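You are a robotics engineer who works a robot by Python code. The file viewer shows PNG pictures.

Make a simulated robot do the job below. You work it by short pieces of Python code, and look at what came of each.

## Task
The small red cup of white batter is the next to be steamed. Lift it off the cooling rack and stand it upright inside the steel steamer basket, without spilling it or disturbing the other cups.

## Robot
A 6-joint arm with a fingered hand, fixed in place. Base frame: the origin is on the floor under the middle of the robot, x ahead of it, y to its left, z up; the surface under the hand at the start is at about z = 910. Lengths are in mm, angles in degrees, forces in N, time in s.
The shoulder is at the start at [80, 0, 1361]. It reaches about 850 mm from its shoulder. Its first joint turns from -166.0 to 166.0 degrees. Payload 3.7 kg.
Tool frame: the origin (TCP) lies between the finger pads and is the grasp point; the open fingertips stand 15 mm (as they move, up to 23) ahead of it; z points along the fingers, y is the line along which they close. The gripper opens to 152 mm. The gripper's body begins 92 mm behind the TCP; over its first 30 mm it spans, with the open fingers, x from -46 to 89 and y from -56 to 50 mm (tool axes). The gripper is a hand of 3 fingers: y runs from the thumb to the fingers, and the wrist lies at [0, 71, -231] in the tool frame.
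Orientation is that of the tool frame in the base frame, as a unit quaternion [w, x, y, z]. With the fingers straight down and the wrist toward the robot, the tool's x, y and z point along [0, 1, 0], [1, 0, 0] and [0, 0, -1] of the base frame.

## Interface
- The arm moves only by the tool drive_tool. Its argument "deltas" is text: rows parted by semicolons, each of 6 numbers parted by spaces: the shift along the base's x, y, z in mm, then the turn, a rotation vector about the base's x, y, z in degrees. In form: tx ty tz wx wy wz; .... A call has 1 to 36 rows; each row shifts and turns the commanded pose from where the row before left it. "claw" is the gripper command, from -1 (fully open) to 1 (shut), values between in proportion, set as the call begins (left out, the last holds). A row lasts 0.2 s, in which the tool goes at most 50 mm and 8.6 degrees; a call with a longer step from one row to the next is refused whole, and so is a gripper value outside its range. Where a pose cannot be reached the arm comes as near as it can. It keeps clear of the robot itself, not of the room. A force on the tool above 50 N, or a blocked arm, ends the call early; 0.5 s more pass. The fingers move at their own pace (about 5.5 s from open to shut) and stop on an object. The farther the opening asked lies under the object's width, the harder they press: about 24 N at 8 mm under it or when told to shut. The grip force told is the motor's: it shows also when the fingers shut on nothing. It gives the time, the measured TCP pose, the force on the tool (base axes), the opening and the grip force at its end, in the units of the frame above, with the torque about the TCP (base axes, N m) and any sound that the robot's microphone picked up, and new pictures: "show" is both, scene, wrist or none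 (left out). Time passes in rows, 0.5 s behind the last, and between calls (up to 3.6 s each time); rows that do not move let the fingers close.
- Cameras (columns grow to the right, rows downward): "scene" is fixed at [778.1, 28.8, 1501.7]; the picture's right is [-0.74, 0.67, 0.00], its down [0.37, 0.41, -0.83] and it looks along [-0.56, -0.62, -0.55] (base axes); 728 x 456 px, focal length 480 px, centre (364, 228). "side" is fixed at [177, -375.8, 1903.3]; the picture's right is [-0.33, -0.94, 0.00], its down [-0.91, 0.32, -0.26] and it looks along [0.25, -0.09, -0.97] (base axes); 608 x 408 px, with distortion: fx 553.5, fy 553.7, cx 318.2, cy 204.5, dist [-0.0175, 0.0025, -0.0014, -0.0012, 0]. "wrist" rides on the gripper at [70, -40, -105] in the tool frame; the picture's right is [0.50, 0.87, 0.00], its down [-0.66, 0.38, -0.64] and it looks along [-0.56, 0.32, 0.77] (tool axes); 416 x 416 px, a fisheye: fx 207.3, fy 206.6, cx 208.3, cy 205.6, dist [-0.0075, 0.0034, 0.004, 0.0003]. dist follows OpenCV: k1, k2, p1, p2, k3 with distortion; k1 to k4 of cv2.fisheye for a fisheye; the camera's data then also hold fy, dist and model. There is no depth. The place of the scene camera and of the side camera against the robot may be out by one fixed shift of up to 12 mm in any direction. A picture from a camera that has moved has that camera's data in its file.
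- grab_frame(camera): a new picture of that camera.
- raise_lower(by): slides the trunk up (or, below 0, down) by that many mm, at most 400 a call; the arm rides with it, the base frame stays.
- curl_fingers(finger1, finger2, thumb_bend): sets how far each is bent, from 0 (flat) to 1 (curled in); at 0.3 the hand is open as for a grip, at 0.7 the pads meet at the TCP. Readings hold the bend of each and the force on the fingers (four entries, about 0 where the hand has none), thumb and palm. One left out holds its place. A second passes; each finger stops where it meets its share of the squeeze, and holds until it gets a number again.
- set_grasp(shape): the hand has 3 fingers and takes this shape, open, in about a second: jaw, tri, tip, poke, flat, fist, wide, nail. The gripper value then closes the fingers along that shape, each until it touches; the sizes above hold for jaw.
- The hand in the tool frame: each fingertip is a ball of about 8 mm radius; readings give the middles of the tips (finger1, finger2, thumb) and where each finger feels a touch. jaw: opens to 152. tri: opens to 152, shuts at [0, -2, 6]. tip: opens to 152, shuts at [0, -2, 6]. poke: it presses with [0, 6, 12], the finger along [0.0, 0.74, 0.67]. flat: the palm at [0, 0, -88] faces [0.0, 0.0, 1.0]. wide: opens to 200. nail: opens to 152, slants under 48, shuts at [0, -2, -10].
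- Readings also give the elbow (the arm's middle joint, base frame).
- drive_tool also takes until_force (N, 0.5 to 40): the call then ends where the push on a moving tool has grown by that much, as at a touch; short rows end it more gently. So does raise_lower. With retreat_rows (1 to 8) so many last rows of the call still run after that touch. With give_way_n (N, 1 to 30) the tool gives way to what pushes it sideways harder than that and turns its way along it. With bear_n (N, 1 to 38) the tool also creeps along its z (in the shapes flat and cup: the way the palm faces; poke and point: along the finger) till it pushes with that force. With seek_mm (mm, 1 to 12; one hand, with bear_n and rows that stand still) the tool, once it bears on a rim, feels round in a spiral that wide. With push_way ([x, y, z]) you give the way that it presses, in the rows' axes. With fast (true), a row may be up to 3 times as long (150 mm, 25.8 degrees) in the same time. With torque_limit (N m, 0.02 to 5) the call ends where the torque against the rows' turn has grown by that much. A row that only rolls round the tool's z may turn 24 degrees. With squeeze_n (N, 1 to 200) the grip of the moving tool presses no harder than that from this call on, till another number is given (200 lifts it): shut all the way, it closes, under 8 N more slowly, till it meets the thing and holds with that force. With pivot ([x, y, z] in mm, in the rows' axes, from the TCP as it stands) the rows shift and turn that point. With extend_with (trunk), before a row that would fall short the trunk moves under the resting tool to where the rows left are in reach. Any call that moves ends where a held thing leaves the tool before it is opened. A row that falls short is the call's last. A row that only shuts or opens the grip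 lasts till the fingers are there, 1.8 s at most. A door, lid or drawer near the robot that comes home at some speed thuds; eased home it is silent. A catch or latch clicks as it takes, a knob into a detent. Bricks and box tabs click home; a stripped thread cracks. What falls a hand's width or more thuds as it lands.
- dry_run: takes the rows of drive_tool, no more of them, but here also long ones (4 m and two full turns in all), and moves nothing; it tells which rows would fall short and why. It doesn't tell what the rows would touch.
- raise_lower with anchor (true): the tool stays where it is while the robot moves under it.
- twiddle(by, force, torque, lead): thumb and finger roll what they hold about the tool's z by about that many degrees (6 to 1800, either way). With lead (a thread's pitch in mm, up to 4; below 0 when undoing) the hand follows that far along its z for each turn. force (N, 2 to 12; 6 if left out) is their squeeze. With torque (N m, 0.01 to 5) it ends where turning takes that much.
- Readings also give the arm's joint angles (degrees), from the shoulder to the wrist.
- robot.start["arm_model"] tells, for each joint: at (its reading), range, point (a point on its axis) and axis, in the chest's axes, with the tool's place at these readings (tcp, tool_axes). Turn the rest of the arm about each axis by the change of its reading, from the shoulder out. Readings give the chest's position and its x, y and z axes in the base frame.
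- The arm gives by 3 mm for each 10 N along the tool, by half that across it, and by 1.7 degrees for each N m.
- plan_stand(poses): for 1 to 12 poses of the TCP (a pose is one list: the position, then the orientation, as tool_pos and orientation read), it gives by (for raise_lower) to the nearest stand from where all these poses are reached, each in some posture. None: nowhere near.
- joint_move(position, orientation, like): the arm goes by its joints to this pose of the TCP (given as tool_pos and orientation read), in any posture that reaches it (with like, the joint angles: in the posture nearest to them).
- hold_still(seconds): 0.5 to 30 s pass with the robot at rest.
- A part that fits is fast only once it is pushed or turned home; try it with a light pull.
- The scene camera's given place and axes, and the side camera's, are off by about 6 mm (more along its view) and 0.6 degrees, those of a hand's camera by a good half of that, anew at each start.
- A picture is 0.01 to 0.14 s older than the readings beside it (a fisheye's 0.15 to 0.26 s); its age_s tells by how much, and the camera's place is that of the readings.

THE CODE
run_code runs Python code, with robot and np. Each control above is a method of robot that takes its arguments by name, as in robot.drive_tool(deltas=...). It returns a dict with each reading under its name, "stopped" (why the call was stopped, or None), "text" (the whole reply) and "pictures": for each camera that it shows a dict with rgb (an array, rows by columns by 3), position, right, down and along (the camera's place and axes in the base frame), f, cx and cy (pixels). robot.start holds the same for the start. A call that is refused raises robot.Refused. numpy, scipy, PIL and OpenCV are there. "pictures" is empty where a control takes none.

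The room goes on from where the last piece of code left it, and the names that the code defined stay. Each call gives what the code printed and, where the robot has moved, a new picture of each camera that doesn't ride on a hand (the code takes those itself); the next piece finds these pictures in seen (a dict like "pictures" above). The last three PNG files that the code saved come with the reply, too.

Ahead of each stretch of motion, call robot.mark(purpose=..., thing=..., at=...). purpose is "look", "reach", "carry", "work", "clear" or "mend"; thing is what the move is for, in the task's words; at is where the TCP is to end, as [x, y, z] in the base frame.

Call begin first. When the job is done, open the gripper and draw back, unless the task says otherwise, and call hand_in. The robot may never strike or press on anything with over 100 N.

Request:
begin()

```text
The code runs in /workdir/runs/start0.
time: 0.0
tool_pos: [-12.3, -599.6, 1225.2]
orientation: [0.0, 0.707, 0.707, -0.001]
ft_force: [0.6, 0.5, -0.1]
ft_torque: [0.0, 0.0, 0.02]
finger_gap: 152.0
grasp_force: 0.0
shape: jaw
bend: [0.3, 0.3, 0.3]
finger forces: [0.0, 0.1, 0.0, 0.0, 0.0, 0.1]
fingertips: [[73.0, 41.8, 5.5], [-72.9, 41.7, 5.8], [0.0, -84.3, 5.3]]
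joint angles: [92.1, 91.0, 0.0, 18.0, -41.2, -103.2, -104.0]
elbow: [66.8, -339.9, 1400.0]
trunk travel left (down, up): [-721.0, 119.0]
chest position: [-1.1, 1.1, 1361.2]
chest axes: [[1.0, 0.0, 0.0], [0.0, 1.0, 0.0002], [0.0, -0.0002, 1.0]]
at 0 s; pictures: scene, side
```

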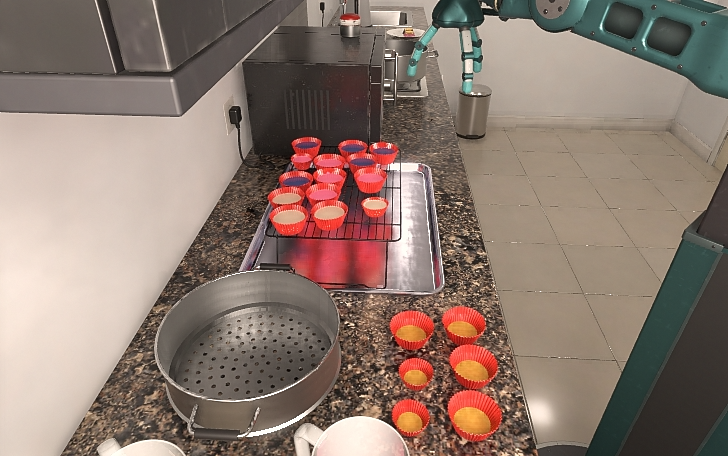

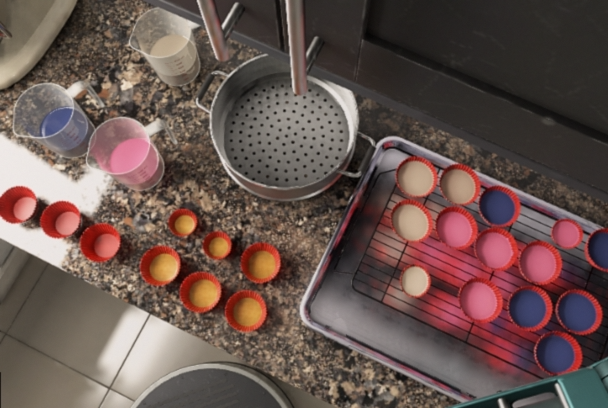

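```python
from PIL import Image
import cv2
print(robot.start.keys())
for k,v in robot.start.items():
    if k not in('pictures','text'): print(k,v)
P={}
for c in ['scene','side','wrist']:
    r=robot.grab_frame(camera=c)
    p=r['pictures'][c]; P[c]=p
    print(c,{k:v for k,v in p.items() if k!='rgb'})
Image.fromarray(P['scene']['rgb']).resize((1456,912),Image.LANCZOS).save('scene.png')
Image.fromarray(P['side']['rgb']).resize((1520,1020),Image.LANCZOS).save('side.png')
Image.fromarray(P['wrist']['rgb']).resize((832,832),Image.LANCZOS).save('wrist.png')
```

```text
dict_keys(['stopped', 'text', 'time', 'tool_pos', 'orientation', 'ft_force', 'ft_torque', 'finger_gap', 'grasp_force', 'shape', 'bend', 'finger forces', 'fingertips', 'joint angles', 'elbow', 'trunk travel left (down, up)', 'chest position', 'chest axes', 'pictures', 'arm_model'])
stopped None
time 0.0
tool_pos [-12.3, -599.6, 1225.2]
orientation [0.0, 0.707, 0.707, -0.001]
ft_force [0.6, 0.5, -0.1]
ft_torque [0.0, 0.0, 0.02]
finger_gap 152.0
grasp_force 0.0
shape jaw
bend [0.3, 0.3, 0.3]
finger forces [0.0, 0.1, 0.0, 0.0, 0.0, 0.1]
fingertips [[73.0, 41.8, 5.5], [-72.9, 41.7, 5.8], [0.0, -84.3, 5.3]]
joint angles [92.1, 91.0, 0.0, 18.0, -41.2, -103.2, -104.0]
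elbow [66.8, -339.9, 1400.0]
trunk travel left (down, up) [-721.0, 119.0]
chest position [-1.1, 1.1, 1361.2]
chest axes [[1.0, 0.0, 0.0], [0.0, 1.0, 0.0002], [0.0, -0.0002, 1.0]]
arm_model {'at': [92.07, 91.02, 0.0, 18.03, -41.25, -103.18, -104.01], 'range': [[-164.0, 164.0], [-66.0, 124.0], [0.0, 0.0], [2.0, 147.0], [-164.0, 164.0], [-115.0, 55.0], [-172.0, 172.0]], 'point': [[80.1, 0.3, 98.3], [80.1, 0.3, 0.1], [76.3, -102.0, 1.9], [67.7, -340.1, 41.2], [64.5, -430.6, 35.5], [58.4, -598.7, 93.6], [13.4, -598.7, 39.9]], 'axis': [[0.0, -0.0002, -1.0], [-0.9993, 0.0362, 0.0], [0.0, 0.0, 0.0], [-0.9993, 0.0362, 0.0], [-0.0342, -0.9446, 0.3266], [-0.7435, 0.2424, 0.6232], [-0.6424, -0.0003, -0.7663]], 'slides': [False, False, False, False, False, False, False], 'tcp': [-12.2, -598.8, -137.0], 'tool_axes': [[0.0, 1.0, -0.0005], [1.0, 0.0, 0.0005], [0.0005, -0.0005, -1.0]]}
scene {'position': array([ 778.1,   28.8, 1501.7]), 'right': array([-0.7392,  0.6735,  0.    ]), 'down': array([ 0.3736,  0.41  , -0.8321]), 'along': array([-0.5604, -0.6151, -0.5546]), 'f': 480.1, 'cx': 364.0, 'cy': 228.0, 'age_s': 0.092}
side {'position': array([ 177. , -375.8, 1903.3]), 'right': array([-0.329 , -0.9443,  0.    ]), 'down': array([-0.9115,  0.3175, -0.2614]), 'along': array([ 0.2468, -0.086 , -0.9652]), 'f': 553.5, 'cx': 318.2, 'cy': 204.5, 'fy': 553.7, 'dist': array([-0.0175,  0.0025, -0.0014, -0.0012,  0.    ]), 'model': 'radial', 'age_s': 0.111}
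wrist {'position': array([ -52.5, -528.2, 1329.3]), 'right': array([ 0.8665,  0.4992, -0.0011]), 'down': array([ 0.3823, -0.6623,  0.6444]), 'along': array([ 0.3209, -0.5587, -0.7647]), 'f': 207.3, 'cx': 208.3, 'cy': 205.6, 'fy': 206.6, 'dist': array([-0.0075,  0.0034,  0.004 ,  0.0003]), 'model': 'fisheye', 'age_s': 0.225}
at 0 s; pictures: scene.png, side.png, wrist.png
```

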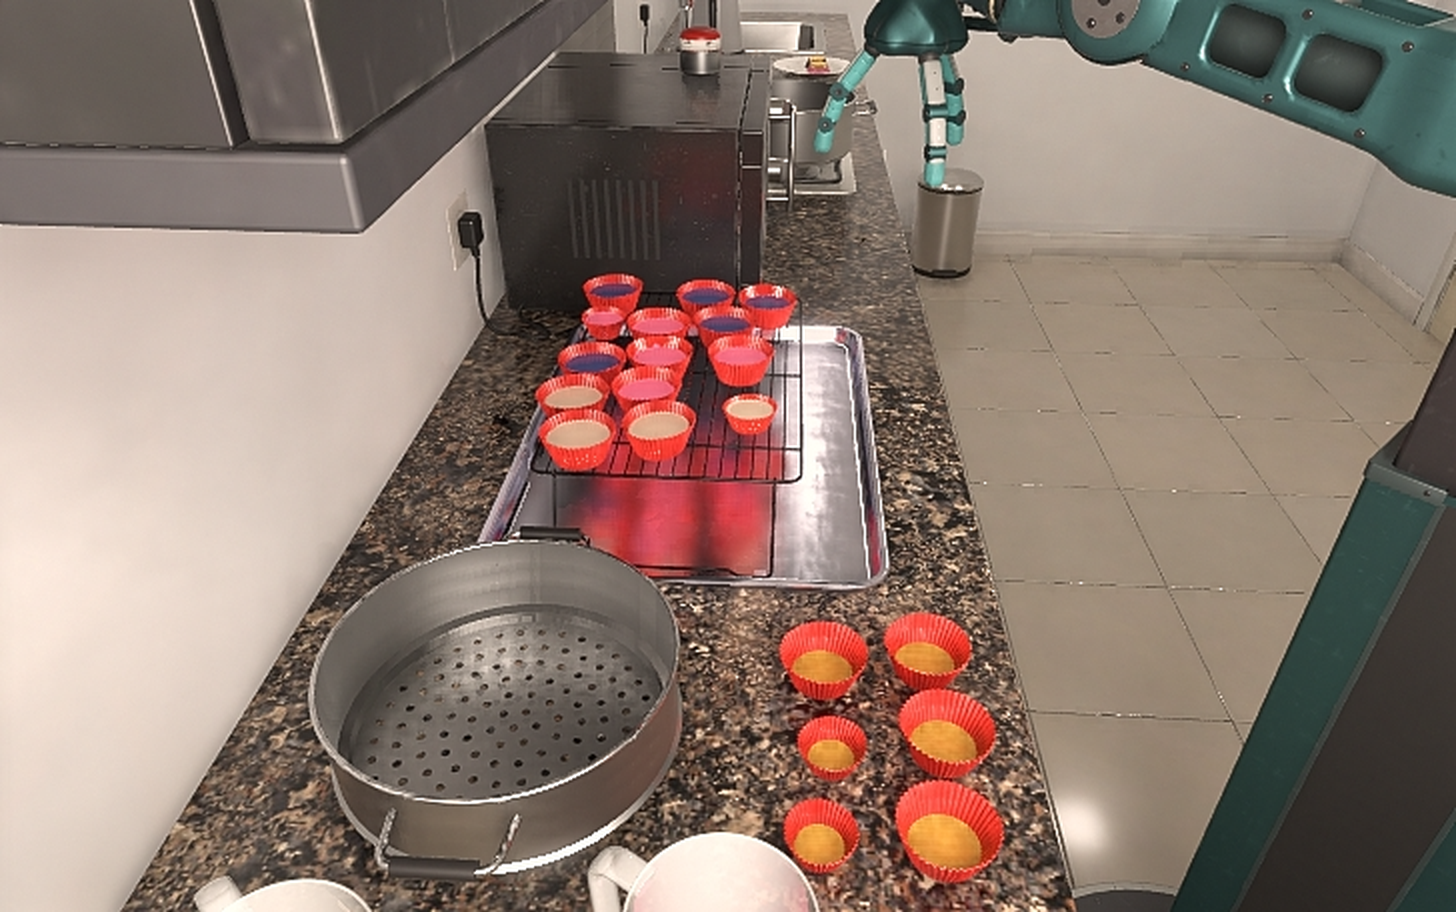

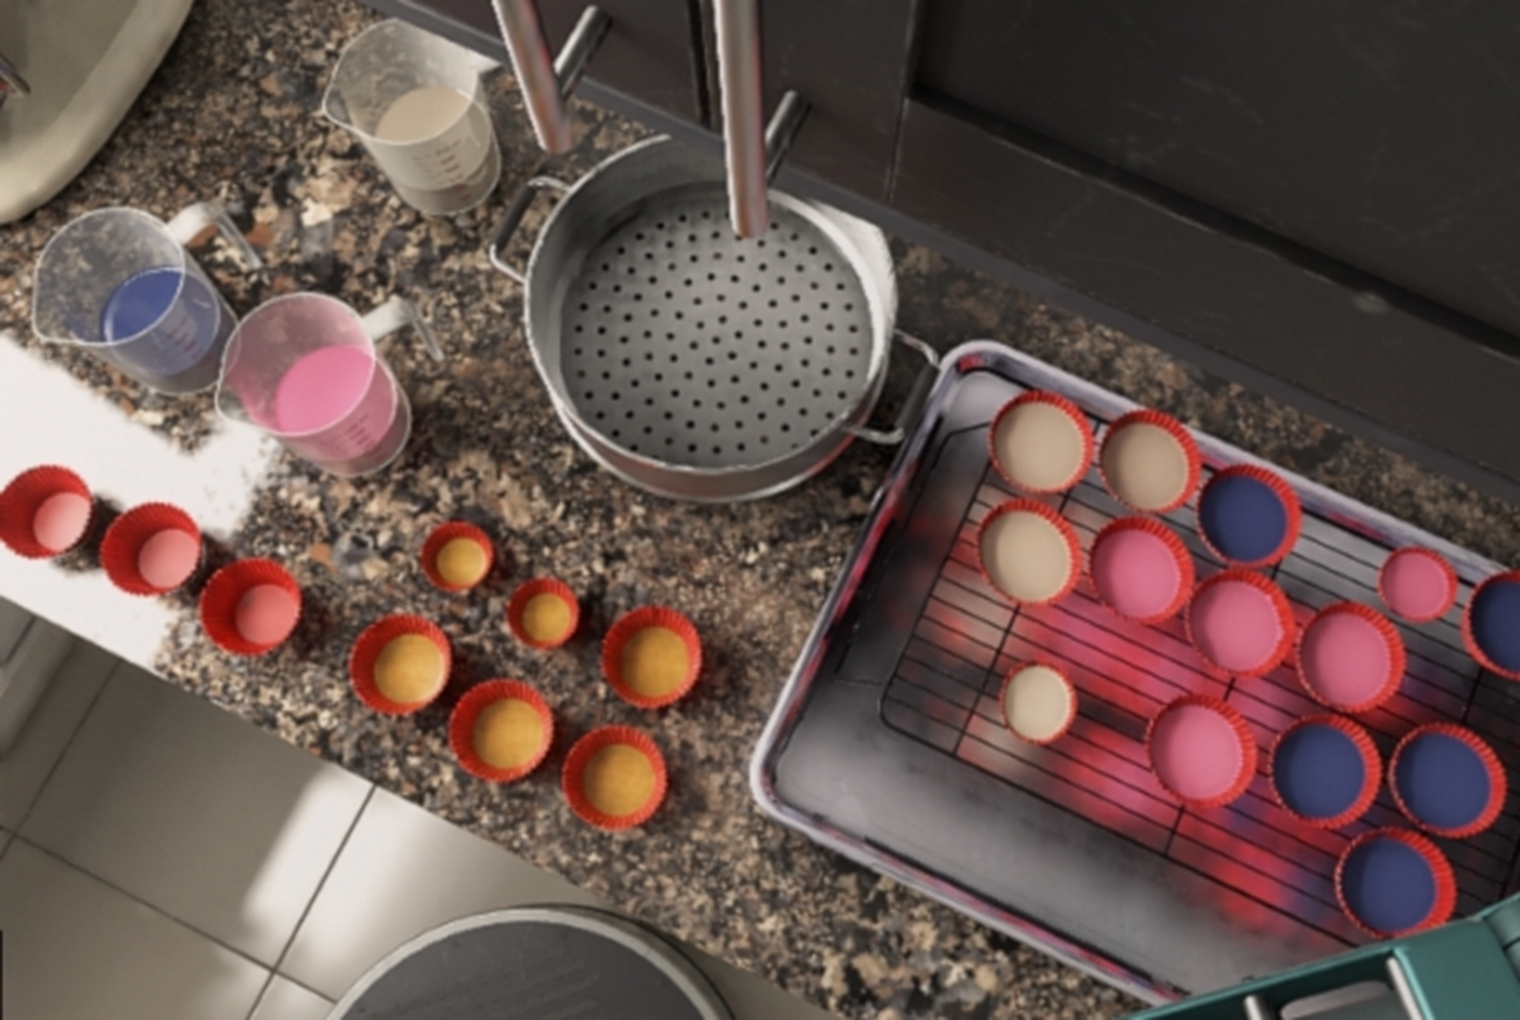

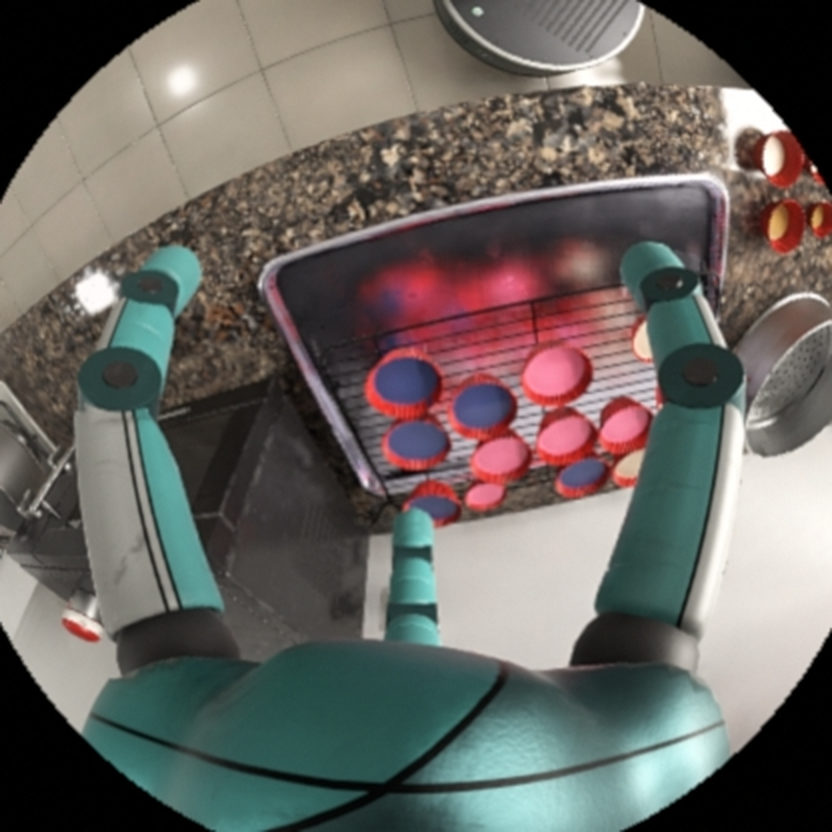

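```python
def ray(p,u,v):
    m=p.get('model'); K=np.array([[p['f'],0,p['cx']],[0,p.get('fy',p['f']),p['cy']],[0,0,1.]])
    pt=np.array([[[u,v]]],float)
    if m=='fisheye': x,y=cv2.fisheye.undistortPoints(pt,K,np.array(p['dist'],float))[0,0]
    elif m=='radial': x,y=cv2.undistortPoints(pt,K,np.array(p['dist'],float))[0,0]
    else: x,y=(u-p['cx'])/p['f'],(v-p['cy'])/p['f']
    d=x*np.array(p['right'])+y*np.array(p['down'])+np.array(p['along'])
    return np.array(p['position'],float),d/np.linalg.norm(d)
def proj(p,X):
    X=np.atleast_2d(X).astype(float)-p['position']
    c=np.stack([X@p['right'],X@p['down'],X@p['along']],1)
    m=p.get('model'); K=np.array([[p['f'],0,p['cx']],[0,p.get('fy',p['f']),p['cy']],[0,0,1.]])
    if m=='fisheye':
        r=np.hypot(c[:,0],c[:,1]); th=np.arctan2(r,c[:,2]); k=p['dist']
        td=th*(1+k[0]*th**2+k[1]*th**4+k[2]*th**6+k[3]*th**8)
        return np.stack([K[0,0]*td*c[:,0]/r+K[0,2],K[1,1]*td*c[:,1]/r+K[1,2]],1)
    D=np.array(p['dist'],float) if m=='radial' else np.zeros(5)
    return cv2.projectPoints(c,np.zeros(3),np.zeros(3),K,D)[0][:,0]
def tri(*obs):
    A=np.zeros((3,3));b=np.zeros(3);R=[ray(*o) for o in obs]
    for o,d in R:
        M=np.eye(3)-np.outer(d,d);A+=M;b+=M@o
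    X=np.linalg.solve(A,b)
    return X,[np.linalg.norm(np.cross(X-o,d)) for o,d in R]
def onz(p,u,v,z):
    o,d=ray(p,u,v);return o+d*(z-o[2])/d[2]
def crop(p,box,s,name):
    im=Image.fromarray(p['rgb']).crop(box);im=im.resize((im.width*s,im.height*s),Image.BICUBIC);im.save(name);return im
def avg(c,n=8):
    ps=[robot.grab_frame(camera=c)['pictures'][c] for i in range(n)]
    p=dict(ps[-1]);p['rgb']=np.mean([q['rgb'] for q in ps],0).round().astype(np.uint8);return p
for c in P: P[c]=avg(c)
crop(P['scene'],(335,175,415,255),12,'a.png')
crop(P['side'],(375,241,455,321),12,'b.png')
print(tri((P['scene'],374.5,203),(P['side'],415,281)))
```

```text
(array([ 228.39207912, -552.60188319, 1028.23929704]), [np.float64(5.680335979083822), np.float64(5.6803359790836145)])
at 0 s; pictures: a.png, b.png
```

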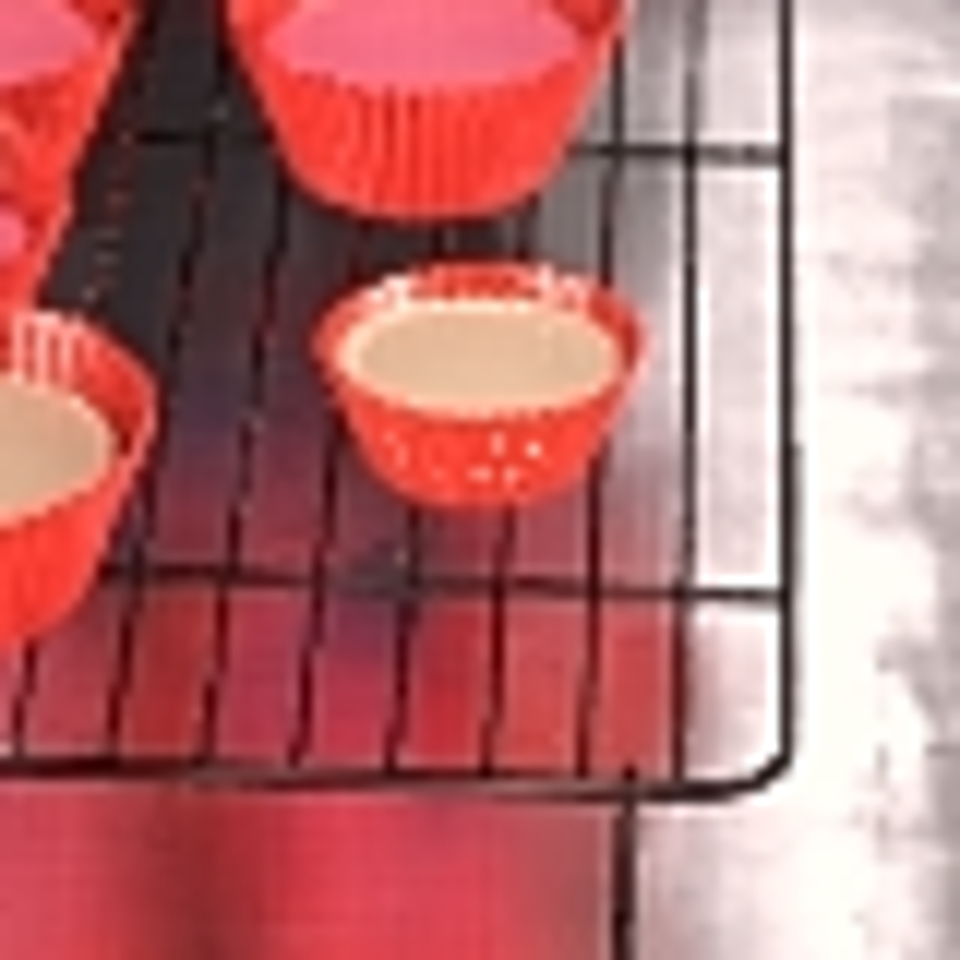

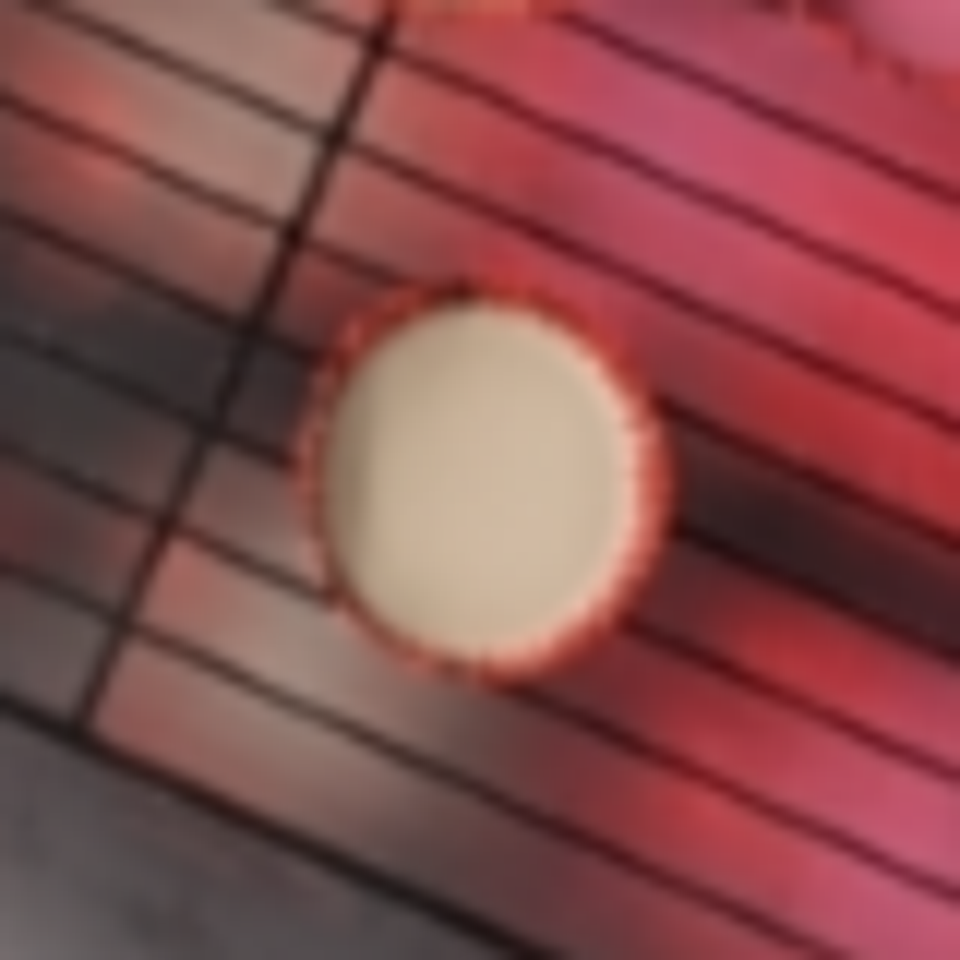

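```python
crop(P['scene'],(255,125,415,255),8,'a.png')
crop(P['side'],(340,140,608,390),5,'b.png')
crop(P['wrist'],(160,130,340,280),7,'c.png')
```

```text
at 0 s; pictures: a.png, b.png, c.png
```

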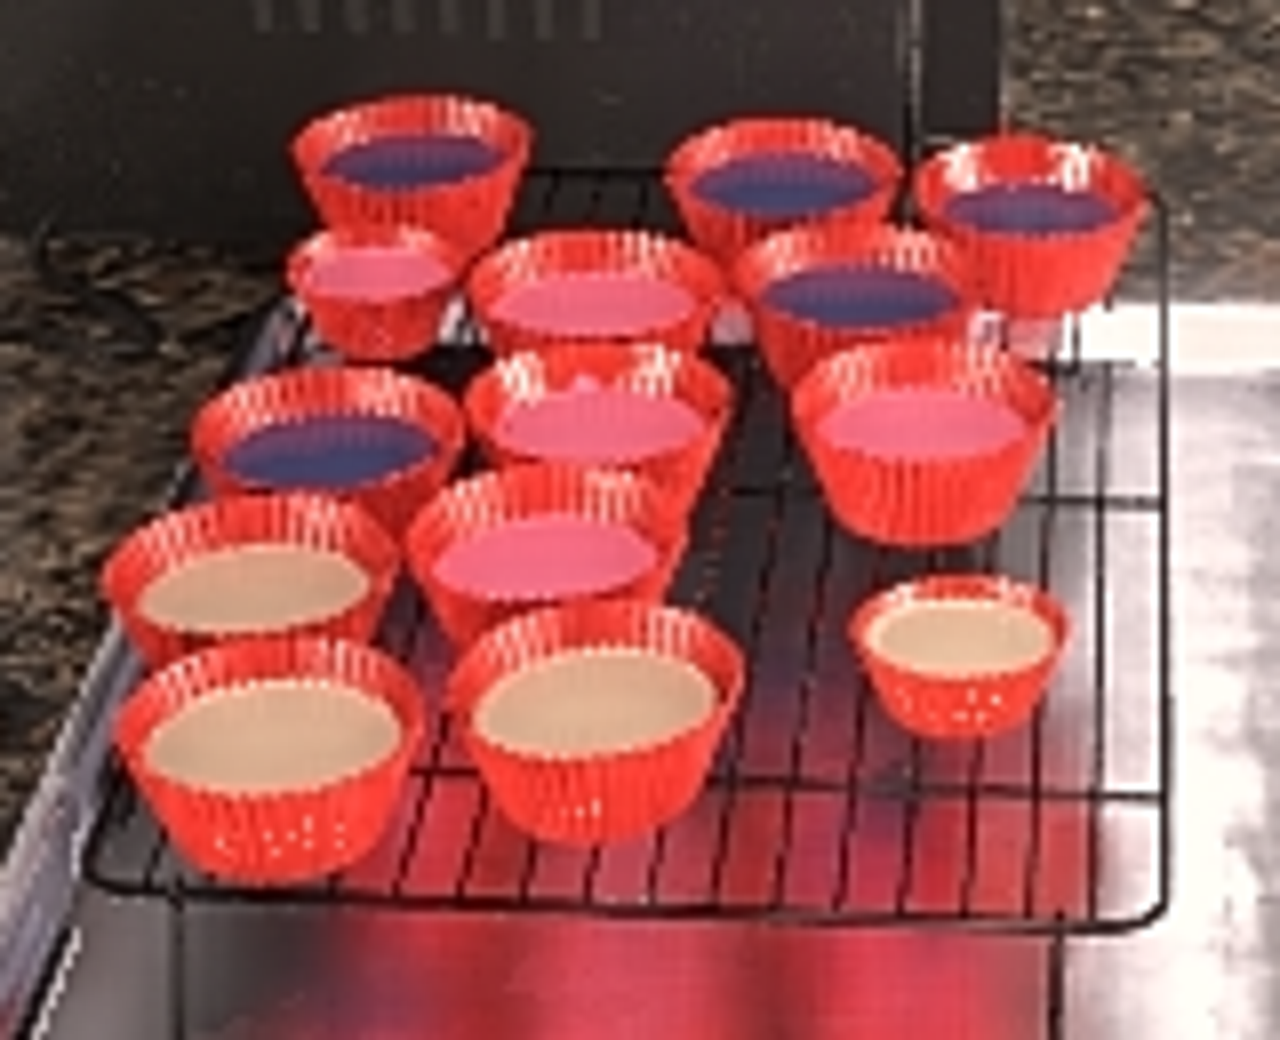

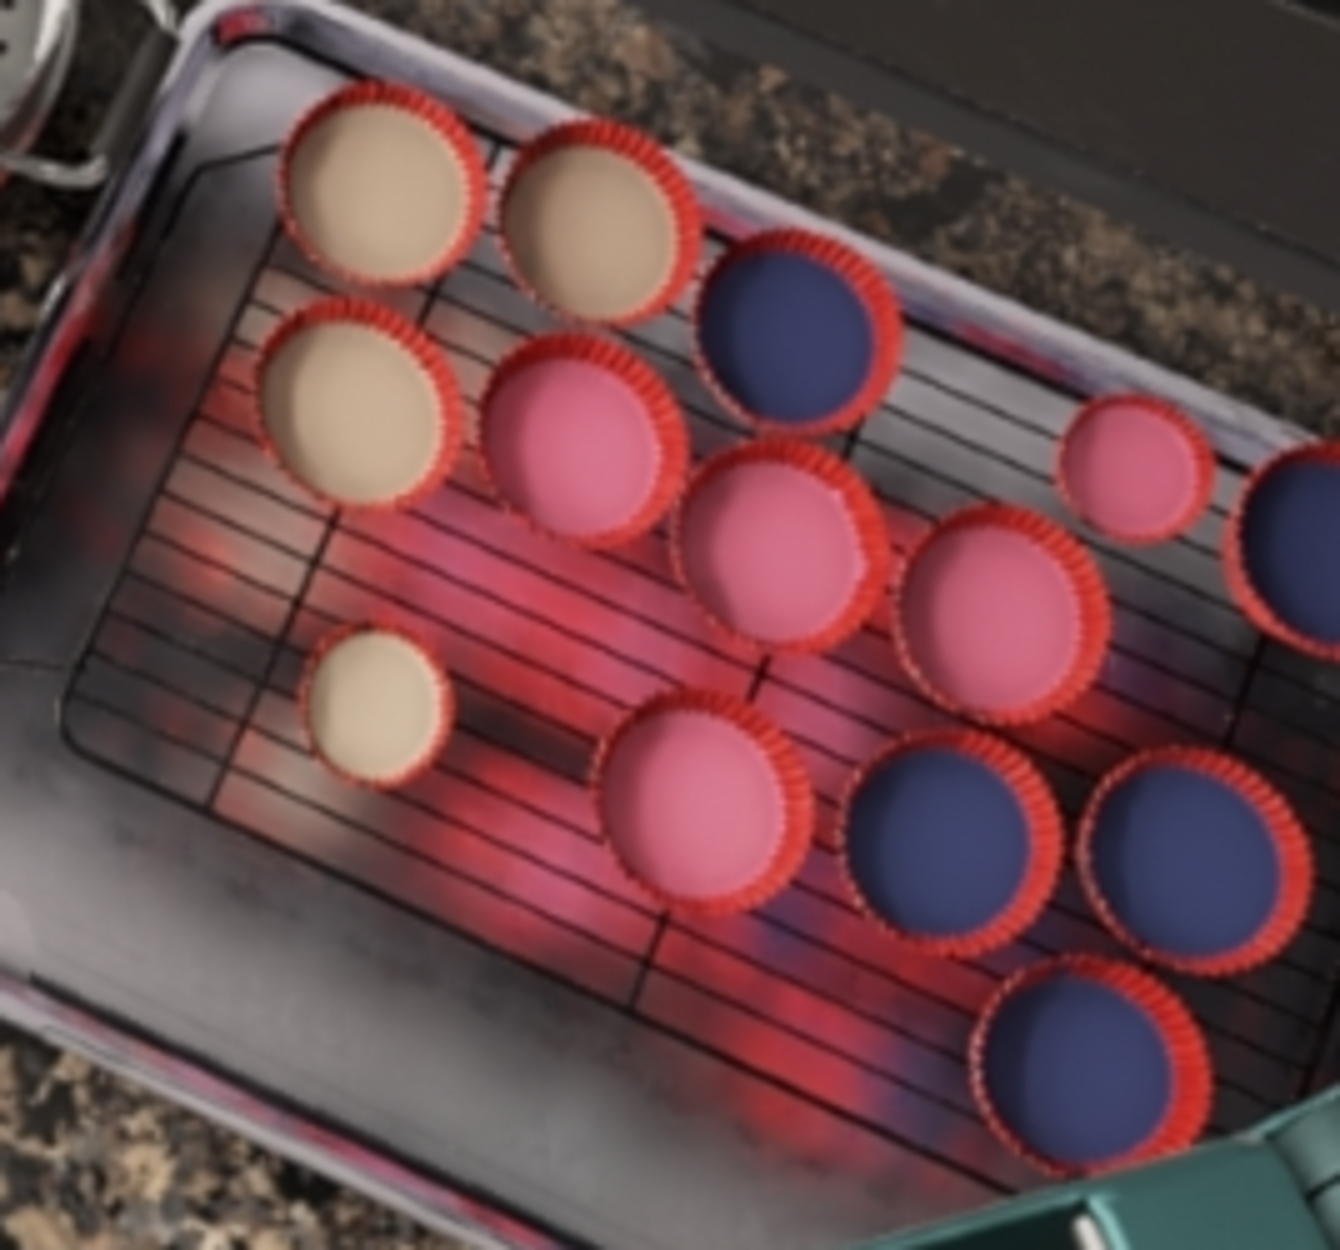

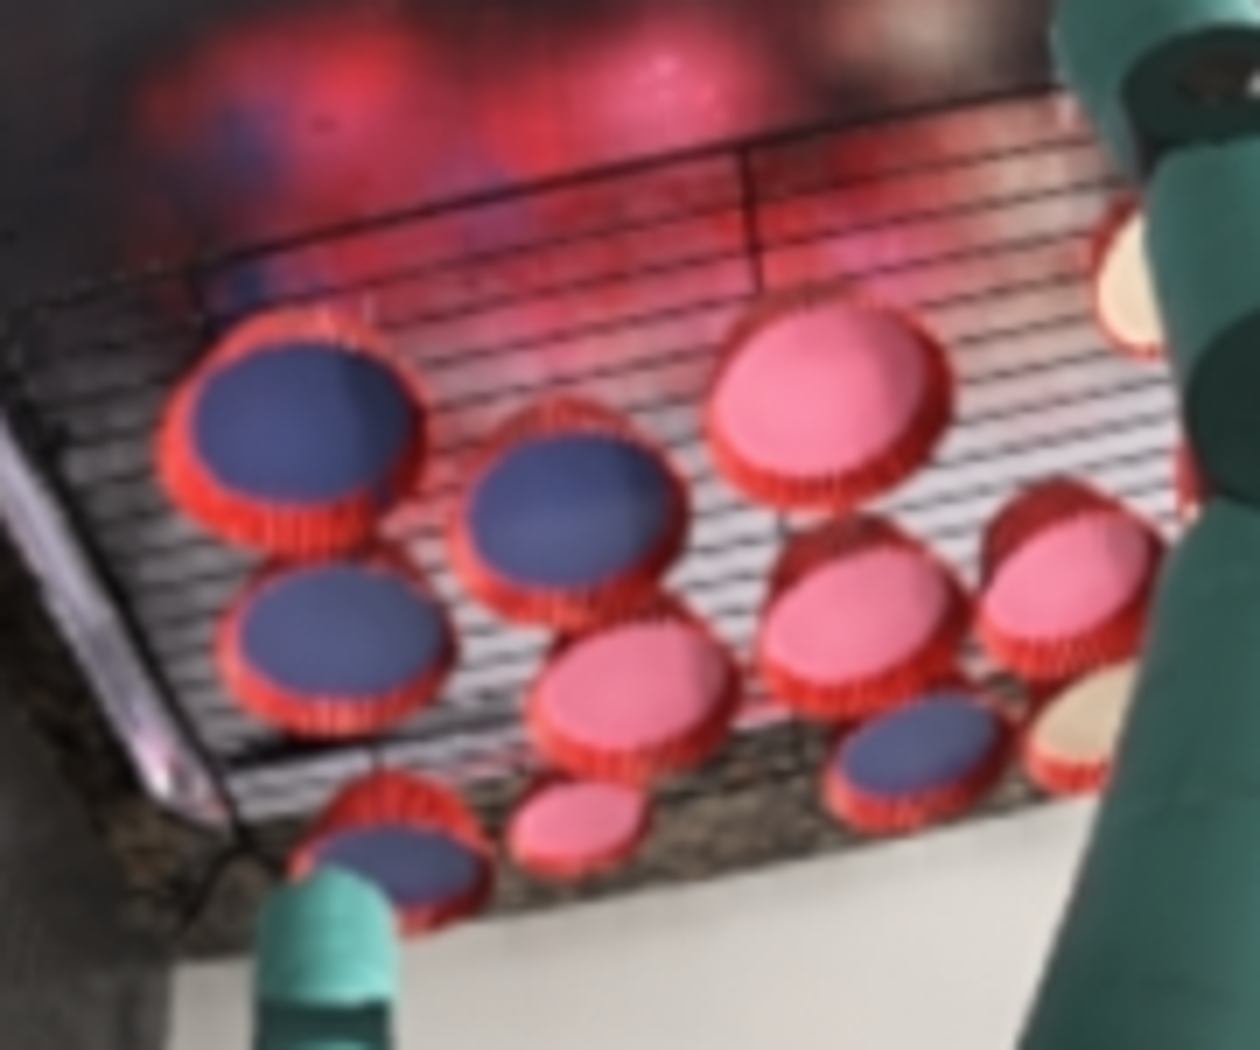

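```python
crop(P['scene'],(145,255,355,450),6,'a.png')
crop(P['side'],(185,40,385,210),6,'b.png')
crop(P['scene'],(390,0,510,110),9,'c.png')
```

```text
at 0 s; pictures: a.png, b.png, c.png
```

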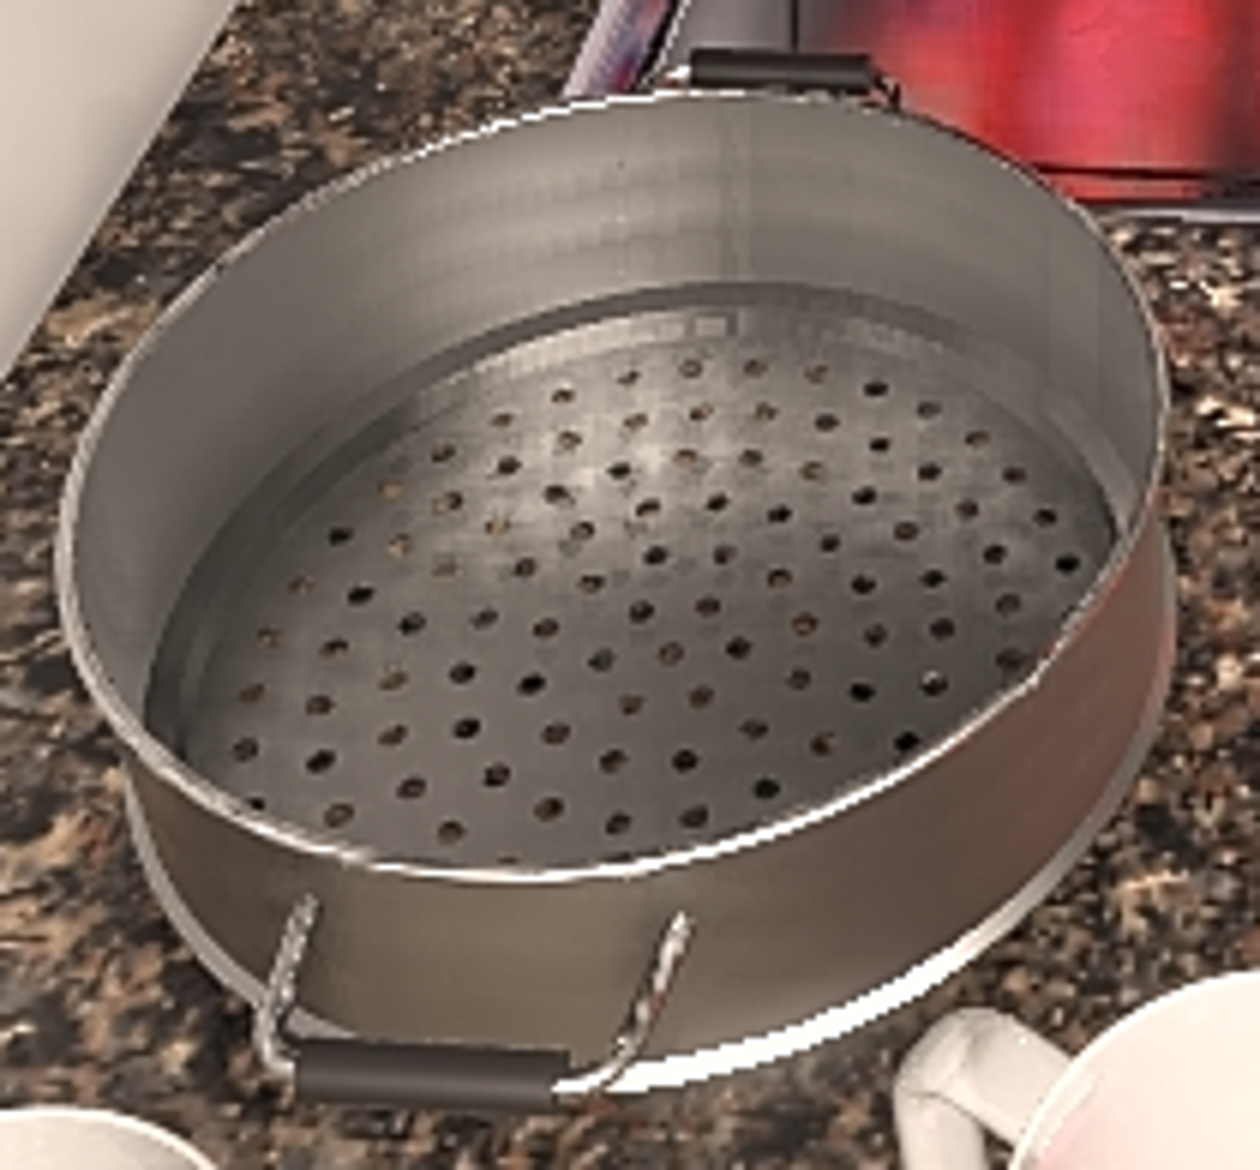

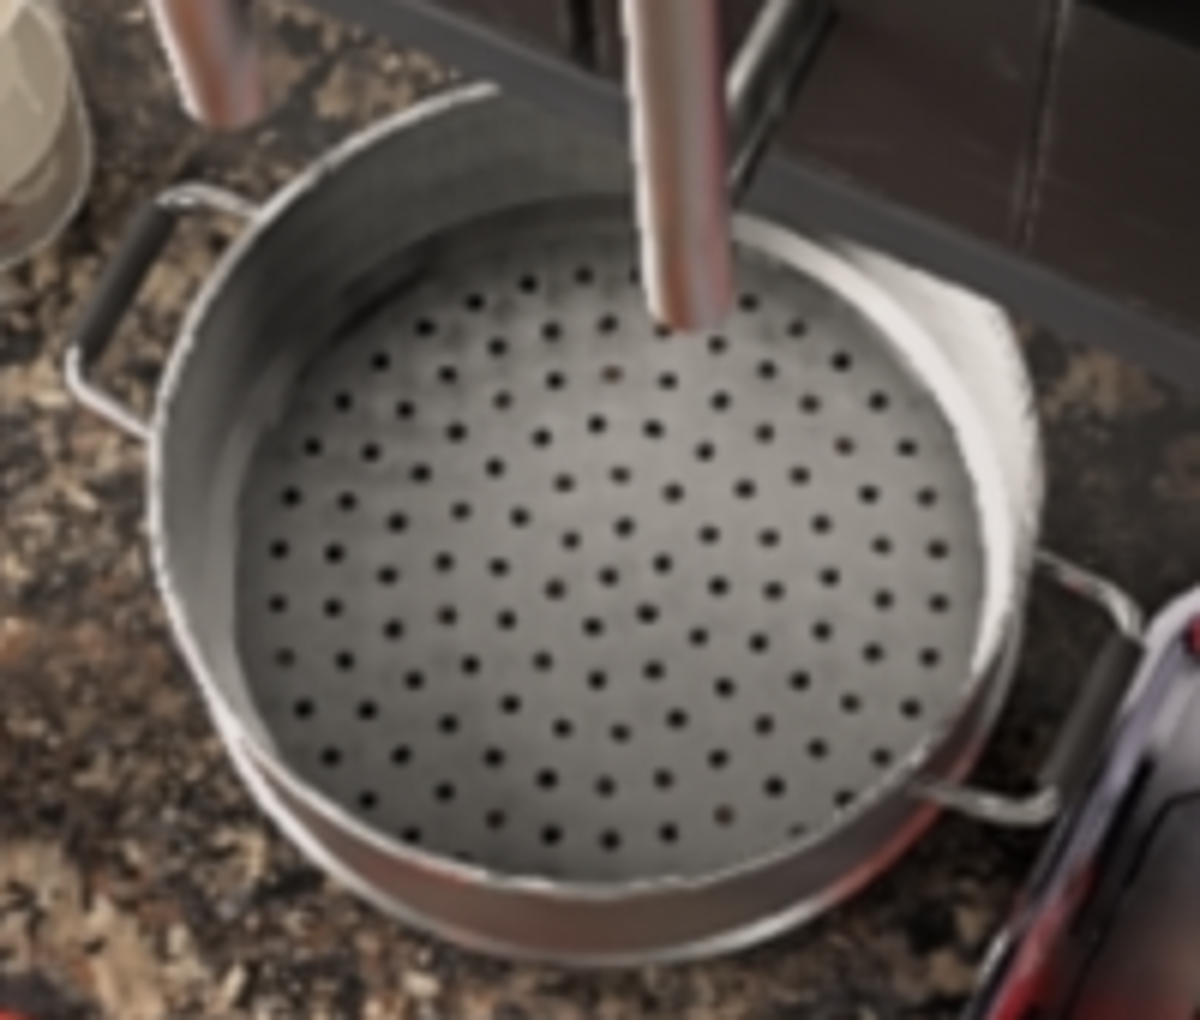

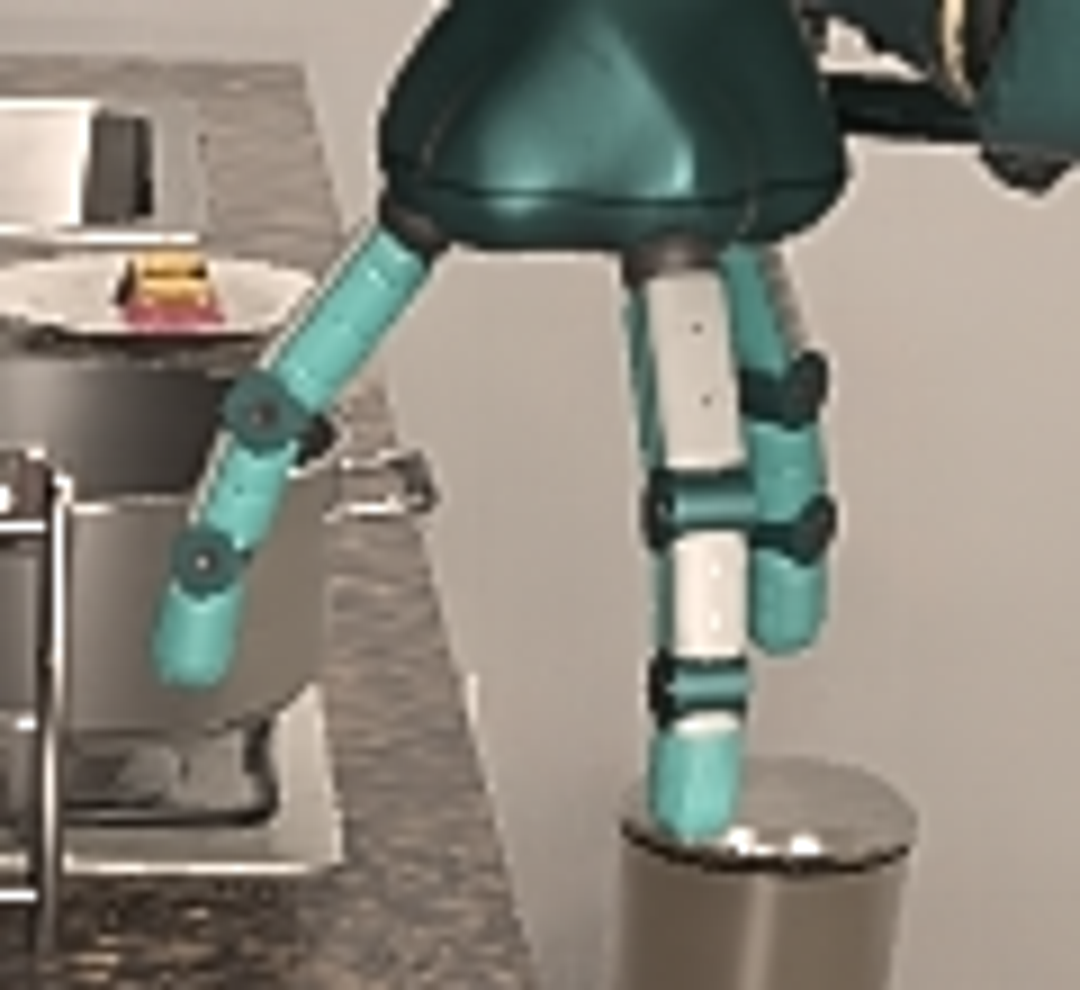

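```python
from scipy.optimize import least_squares
from scipy.spatial.transform import Rotation as Rot
np.set_printoptions(precision=1,suppress=True,linewidth=150)
def C(o,s): return lambda u,v:(o[0]+u/s-0.5,o[1]+v/s-0.5)
s8=C((255,125),8);d5=C((340,140),5);w7=C((160,130),7);s12=C((335,175),12);d12=C((375,241),12)
s6=C((145,255),6);d6=C((185,40),6);s9=C((390,0),9);s2=C((0,0),2);d25=C((0,0),2.5)
F={'T':dict(scene=s12(482,338),side=d12(487,482)),
'W1':dict(scene=s8(270,716),side=d5(383,184)),'W2':dict(scene=s8(597,680),side=d5(360,404)),'W3':dict(scene=s8(251,563),side=d5(600,224)),
'P1':dict(scene=s8(547,533),side=d5(584,440),wrist=w7(1070,592)),'B1':dict(scene=s8(328,428),side=d5(799,333),wrist=w7(918,762)),
'P2':dict(scene=s8(598,402),side=d5(781,546),wrist=w7(864,635)),'P3':dict(scene=s8(595,282),side=d5(1001,614),wrist=w7(633,703)),
'sp':dict(scene=s8(376,265),side=d5(1136,469),wrist=w7(580,828)),'P4':dict(scene=s8(924,398),side=d5(703,802),wrist=w7(830,405)),
'B2':dict(scene=s8(857,277),side=d5(951,842),wrist=w7(569,528)),'B3':dict(scene=s8(784,166),side=d5(1195,860),wrist=w7(337,651)),
'B4':dict(scene=s8(1031,184),side=d5(1091,1068),wrist=w7(293,445)),
'r1':dict(scene=s8(1163,797),side=d5(211,809)),'r2':dict(scene=s8(1163,503),side=d5(632,1012),wrist=w7(742,148)),
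'hole':dict(scene=s6(671,652),side=d6(609,576)),
'h1':dict(scene=s6(297,1070),side=d6(165,205)),'h2':dict(scene=s6(562,1080),side=d6(85,355)),
'h3':dict(scene=s6(692,66),side=d6(1130,640)),'h4':dict(scene=s6(872,73),side=d6(1055,790))}
for i,(a,b) in enumerate(zip([(824,654),(928,645),(832,743),(947,726),(822,830),(950,824)],[(652,657),(614,778),(543,613),(501,731),(457,556),(400,665)])):
    F['y%d'%i]=dict(scene=s2(*a),side=d25(*b))
def RT(r):
    q=r['orientation'];return Rot.from_quat([q[1],q[2],q[3],q[0]]).as_matrix(),np.array(r['tool_pos'],float)
R0,t0=RT(robot.start)
tips=np.array(robot.start['fingertips'])@R0.T+t0
K=[('scene',tips[0],s9(694,798)),('scene',tips[1],s9(192,650)),('scene',tips[2],s9(786,620)),
   ('wrist',tips[0],s2(646,268)),('wrist',tips[1],s2(413,528)),('wrist',tips[2],s2(176,271))]
for c,X,uv in K: print(c,proj(P[c],X),uv)
def adj(p,x):
    q=dict(p);M=np.stack([p['right'],p['down'],p['along']],1)
    q['position']=p['position']+M@x[:3];M2=M@Rot.from_rotvec(np.radians(x[3:6])).as_matrix()
    q['right'],q['down'],q['along']=M2.T;return q
def cams(x): return {c:adj(P[c],x[0:6] if c=='scene' else x[6:12] if c=='side' else x[12:18]) for c in P}
big=['W1','W2','W3','P1','B1','P2','P3','P4','B2','B3','B4']
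def BA():
    names=list(F);X0=np.array([tri(*[(P[c],*uv) for c,uv in F[n].items()])[0] for n in names])
    def res(x):
        Q=cams(x);X=x[18:].reshape(-1,3);r=[]
        for n,p in zip(names,X):
            for c,uv in F[n].items(): r+=list((proj(Q[c],p)[0]-uv)/0.6)
        for c,p,uv in K: r+=list((proj(Q[c],p)[0]-uv)/(0.7 if c[0]=='s' else 1.5))
        z=np.array([X[names.index(n),2] for n in big]);r+=list((z-z.mean())/1.)
        r.append((X[names.index('r1'),2]-X[names.index('r2'),2])/.5)
        r+=list(x[:18]/np.array([8,8,10,.6,.6,.6]*2+[3,3,4,.4,.4,.4]))
        return np.array(r)
    s=least_squares(res,np.r_[np.zeros(18),X0.ravel()])
    cov=np.linalg.inv(s.jac.T@s.jac);sd=np.sqrt(np.diag(cov))
    print('cost',s.cost,len(s.fun)-len(s.x));print(s.x[:18].reshape(3,6))
    X=dict(zip(names,s.x[18:].reshape(-1,3)))
    for i,n in enumerate(names): print(n,X[n],sd[18+3*i:21+3*i])
    return s.x[:18],cams(s.x),X
cx,Q,X=BA()
```

```text
scene [[457.8  85.4]] (466.6111111111111, 88.16666666666667)
scene [[402.7  69.6]] (410.8333333333333, 71.72222222222223)
scene [[467.8  65.3]] (476.8333333333333, 68.38888888888889)
wrist [[324.9 140.3]] (322.5, 133.5)
wrist [[207.3 264.6]] (206.0, 263.5)
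wrist [[ 89.3 141.3]] (87.5, 135.0)
cost 11.501098606770588 70
[[-5.5 -5.  -0.3 -0.1 -0.5 -0.7]
 [ 0.7  1.4  4.4 -0.1  0.5  0.1]
 [ 0.7  3.5  1.3  0.   0.2  0.1]]
T [ 227.2 -564.7 1025.9] [2.1 1.9 2.4]
W1 [ 385.1 -628.9 1034.1] [2.8 2.2 2.2]
W2 [ 318.3 -593.4 1033.9] [2.5 2.  2.1]
W3 [ 348.6 -691.1 1034. ] [2.6 2.3 2.2]
P1 [ 283.2 -657.4 1033.3] [2.3 2.  2.1]
B1 [ 293.  -738.  1033.8] [2.4 2.3 2.2]
P2 [ 230.8 -703.4 1034. ] [2.  2.  2.1]
P3 [ 186.8 -761.  1033.8] [1.9 2.2 2.1]
sp [ 215.7 -826.8 1025.1] [2.1 2.7 2.7]
P4 [ 164.7 -647.  1033.9] [1.7 1.7 2. ]
B2 [ 127.9 -715.4 1033.8] [1.6 1.9 2.1]
B3 [  96.6 -785.2 1034.2] [1.6 2.3 2.1]
B4 [  50.7 -727.2 1034.1] [1.5 1.9 2.1]
r1 [ 215.6 -506.3 1000.6] [2.1 1.8 2.2]
r2 [ 112.3 -609.4 1000.7] [1.6 1.6 2.2]
hole [ 570.  -459.8  918.5] [4.2 3.  3.3]
h1 [ 703.9 -365.2  981.6] [5.  3.5 3.2]
h2 [ 665.  -328.7  980.7] [4.8 3.5 3.2]
h3 [ 474.7 -592.6  982. ] [3.5 2.5 2.9]
h4 [ 437.8 -554.7  983. ] [3.2 2.4 2.8]
y0 [ 351.3 -340.1  942.8] [3.  2.6 3. ]
y1 [ 280.9 -290.3  944. ] [2.8 2.7 3. ]
y2 [ 407.8 -277.2  936.8] [3.4 3.  3.1]
y3 [ 336.9 -227.4  944.5] [3.2 3.1 3.1]
y4 [ 466.9 -231.1  937.7] [3.8 3.3 3.2]
y5 [ 403.3 -174.1  945.3] [3.6 3.5 3.3]
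at 0 s; pictures: none, as the robot has not moved
```

```python
def plane(p,a,b):
    o,d1=ray(p,*a);_,d2=ray(p,*b);n=np.cross(d1,d2);n/=np.linalg.norm(n);return n,n@o
n2,c2=plane(Q['side'],d25(370,0),d25(1520,512))
for uv in [s2(362,232),s2(600,5)]:
    o,d=ray(Q['scene'],*uv);print('cab edge',o+d*(c2-n2@o)/(n2@d))
def fitcircle(obs,x0):
    def res(x):
        return np.array([np.linalg.norm(onz(p,*uv,x[2])[:2]-x[:2])-x[3] for p,uv in obs])
    s=least_squares(res,x0);return s.x,np.abs(s.fun).max()
obs=[(Q['scene'],s6(*a)) for a in [(65,560),(150,340),(400,162),(700,93),(1000,155),(1160,400),(1100,590),(900,775),(520,877),(240,815)]]+[(Q['side'],d6(*a)) for a in [(480,92),(300,185),(175,370),(160,570),(260,760),(600,890),(850,810),(1000,650),(1040,480)]]
print('basket rim',fitcircle(obs,[570,-460,995,125]))
obs=[(Q['scene'],s12(*a)) for a in [(315,342),(648,338),(482,262),(482,416)]]+[(Q['side'],d12(*a)) for a in [(298,480),(678,485),(485,278),(490,686)]]
print('cup rim',fitcircle(obs,[227,-565,1026,26]))
print('cup bottom near edge',onz(Q['scene'],*s12(480,510),1002))
print('microwave',[onz(Q['scene'],*s2(*a),910) for a in [(510,308),(760,310)]])
def quat(phi):
    a=np.radians(phi);y=np.array([np.cos(a),np.sin(a),0]);z=np.array([0,0,-1.]);x=np.cross(y,z)
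    q=Rot.from_matrix(np.stack([x,y,z],1)).as_quat();return [q[3],*q[:3]]
for pl in [(570,-460),(550,-441),(540,-432)]:
    r=robot.plan_stand(poses=[[227,-565,1020]+quat(102),[227,-565,1080]+quat(102),[*pl,1070]+quat(135),[*pl,930]+quat(135)])
    print(pl,r['text'])
```

```text
cab edge [ 712.5 -163.6 1436.1]
cab edge [ 526.1 -345.7 1438.7]
basket rim (array([ 570. , -459.9,  999.9,  128.6]), np.float64(1.677772035919702))
cup rim (array([ 227.3, -564.8, 1026.2,   25.9]), np.float64(1.4956536995507825))
cup bottom near edge [ 237.  -554.4 1002. ]
microwave [array([  168.2, -1140.6,   910. ]), array([-101.7, -898.8,  910. ])]
(570, -460) by: None
(550, -441) by: None
(540, -432) by: None
at 0 s; pictures: scene, side
```

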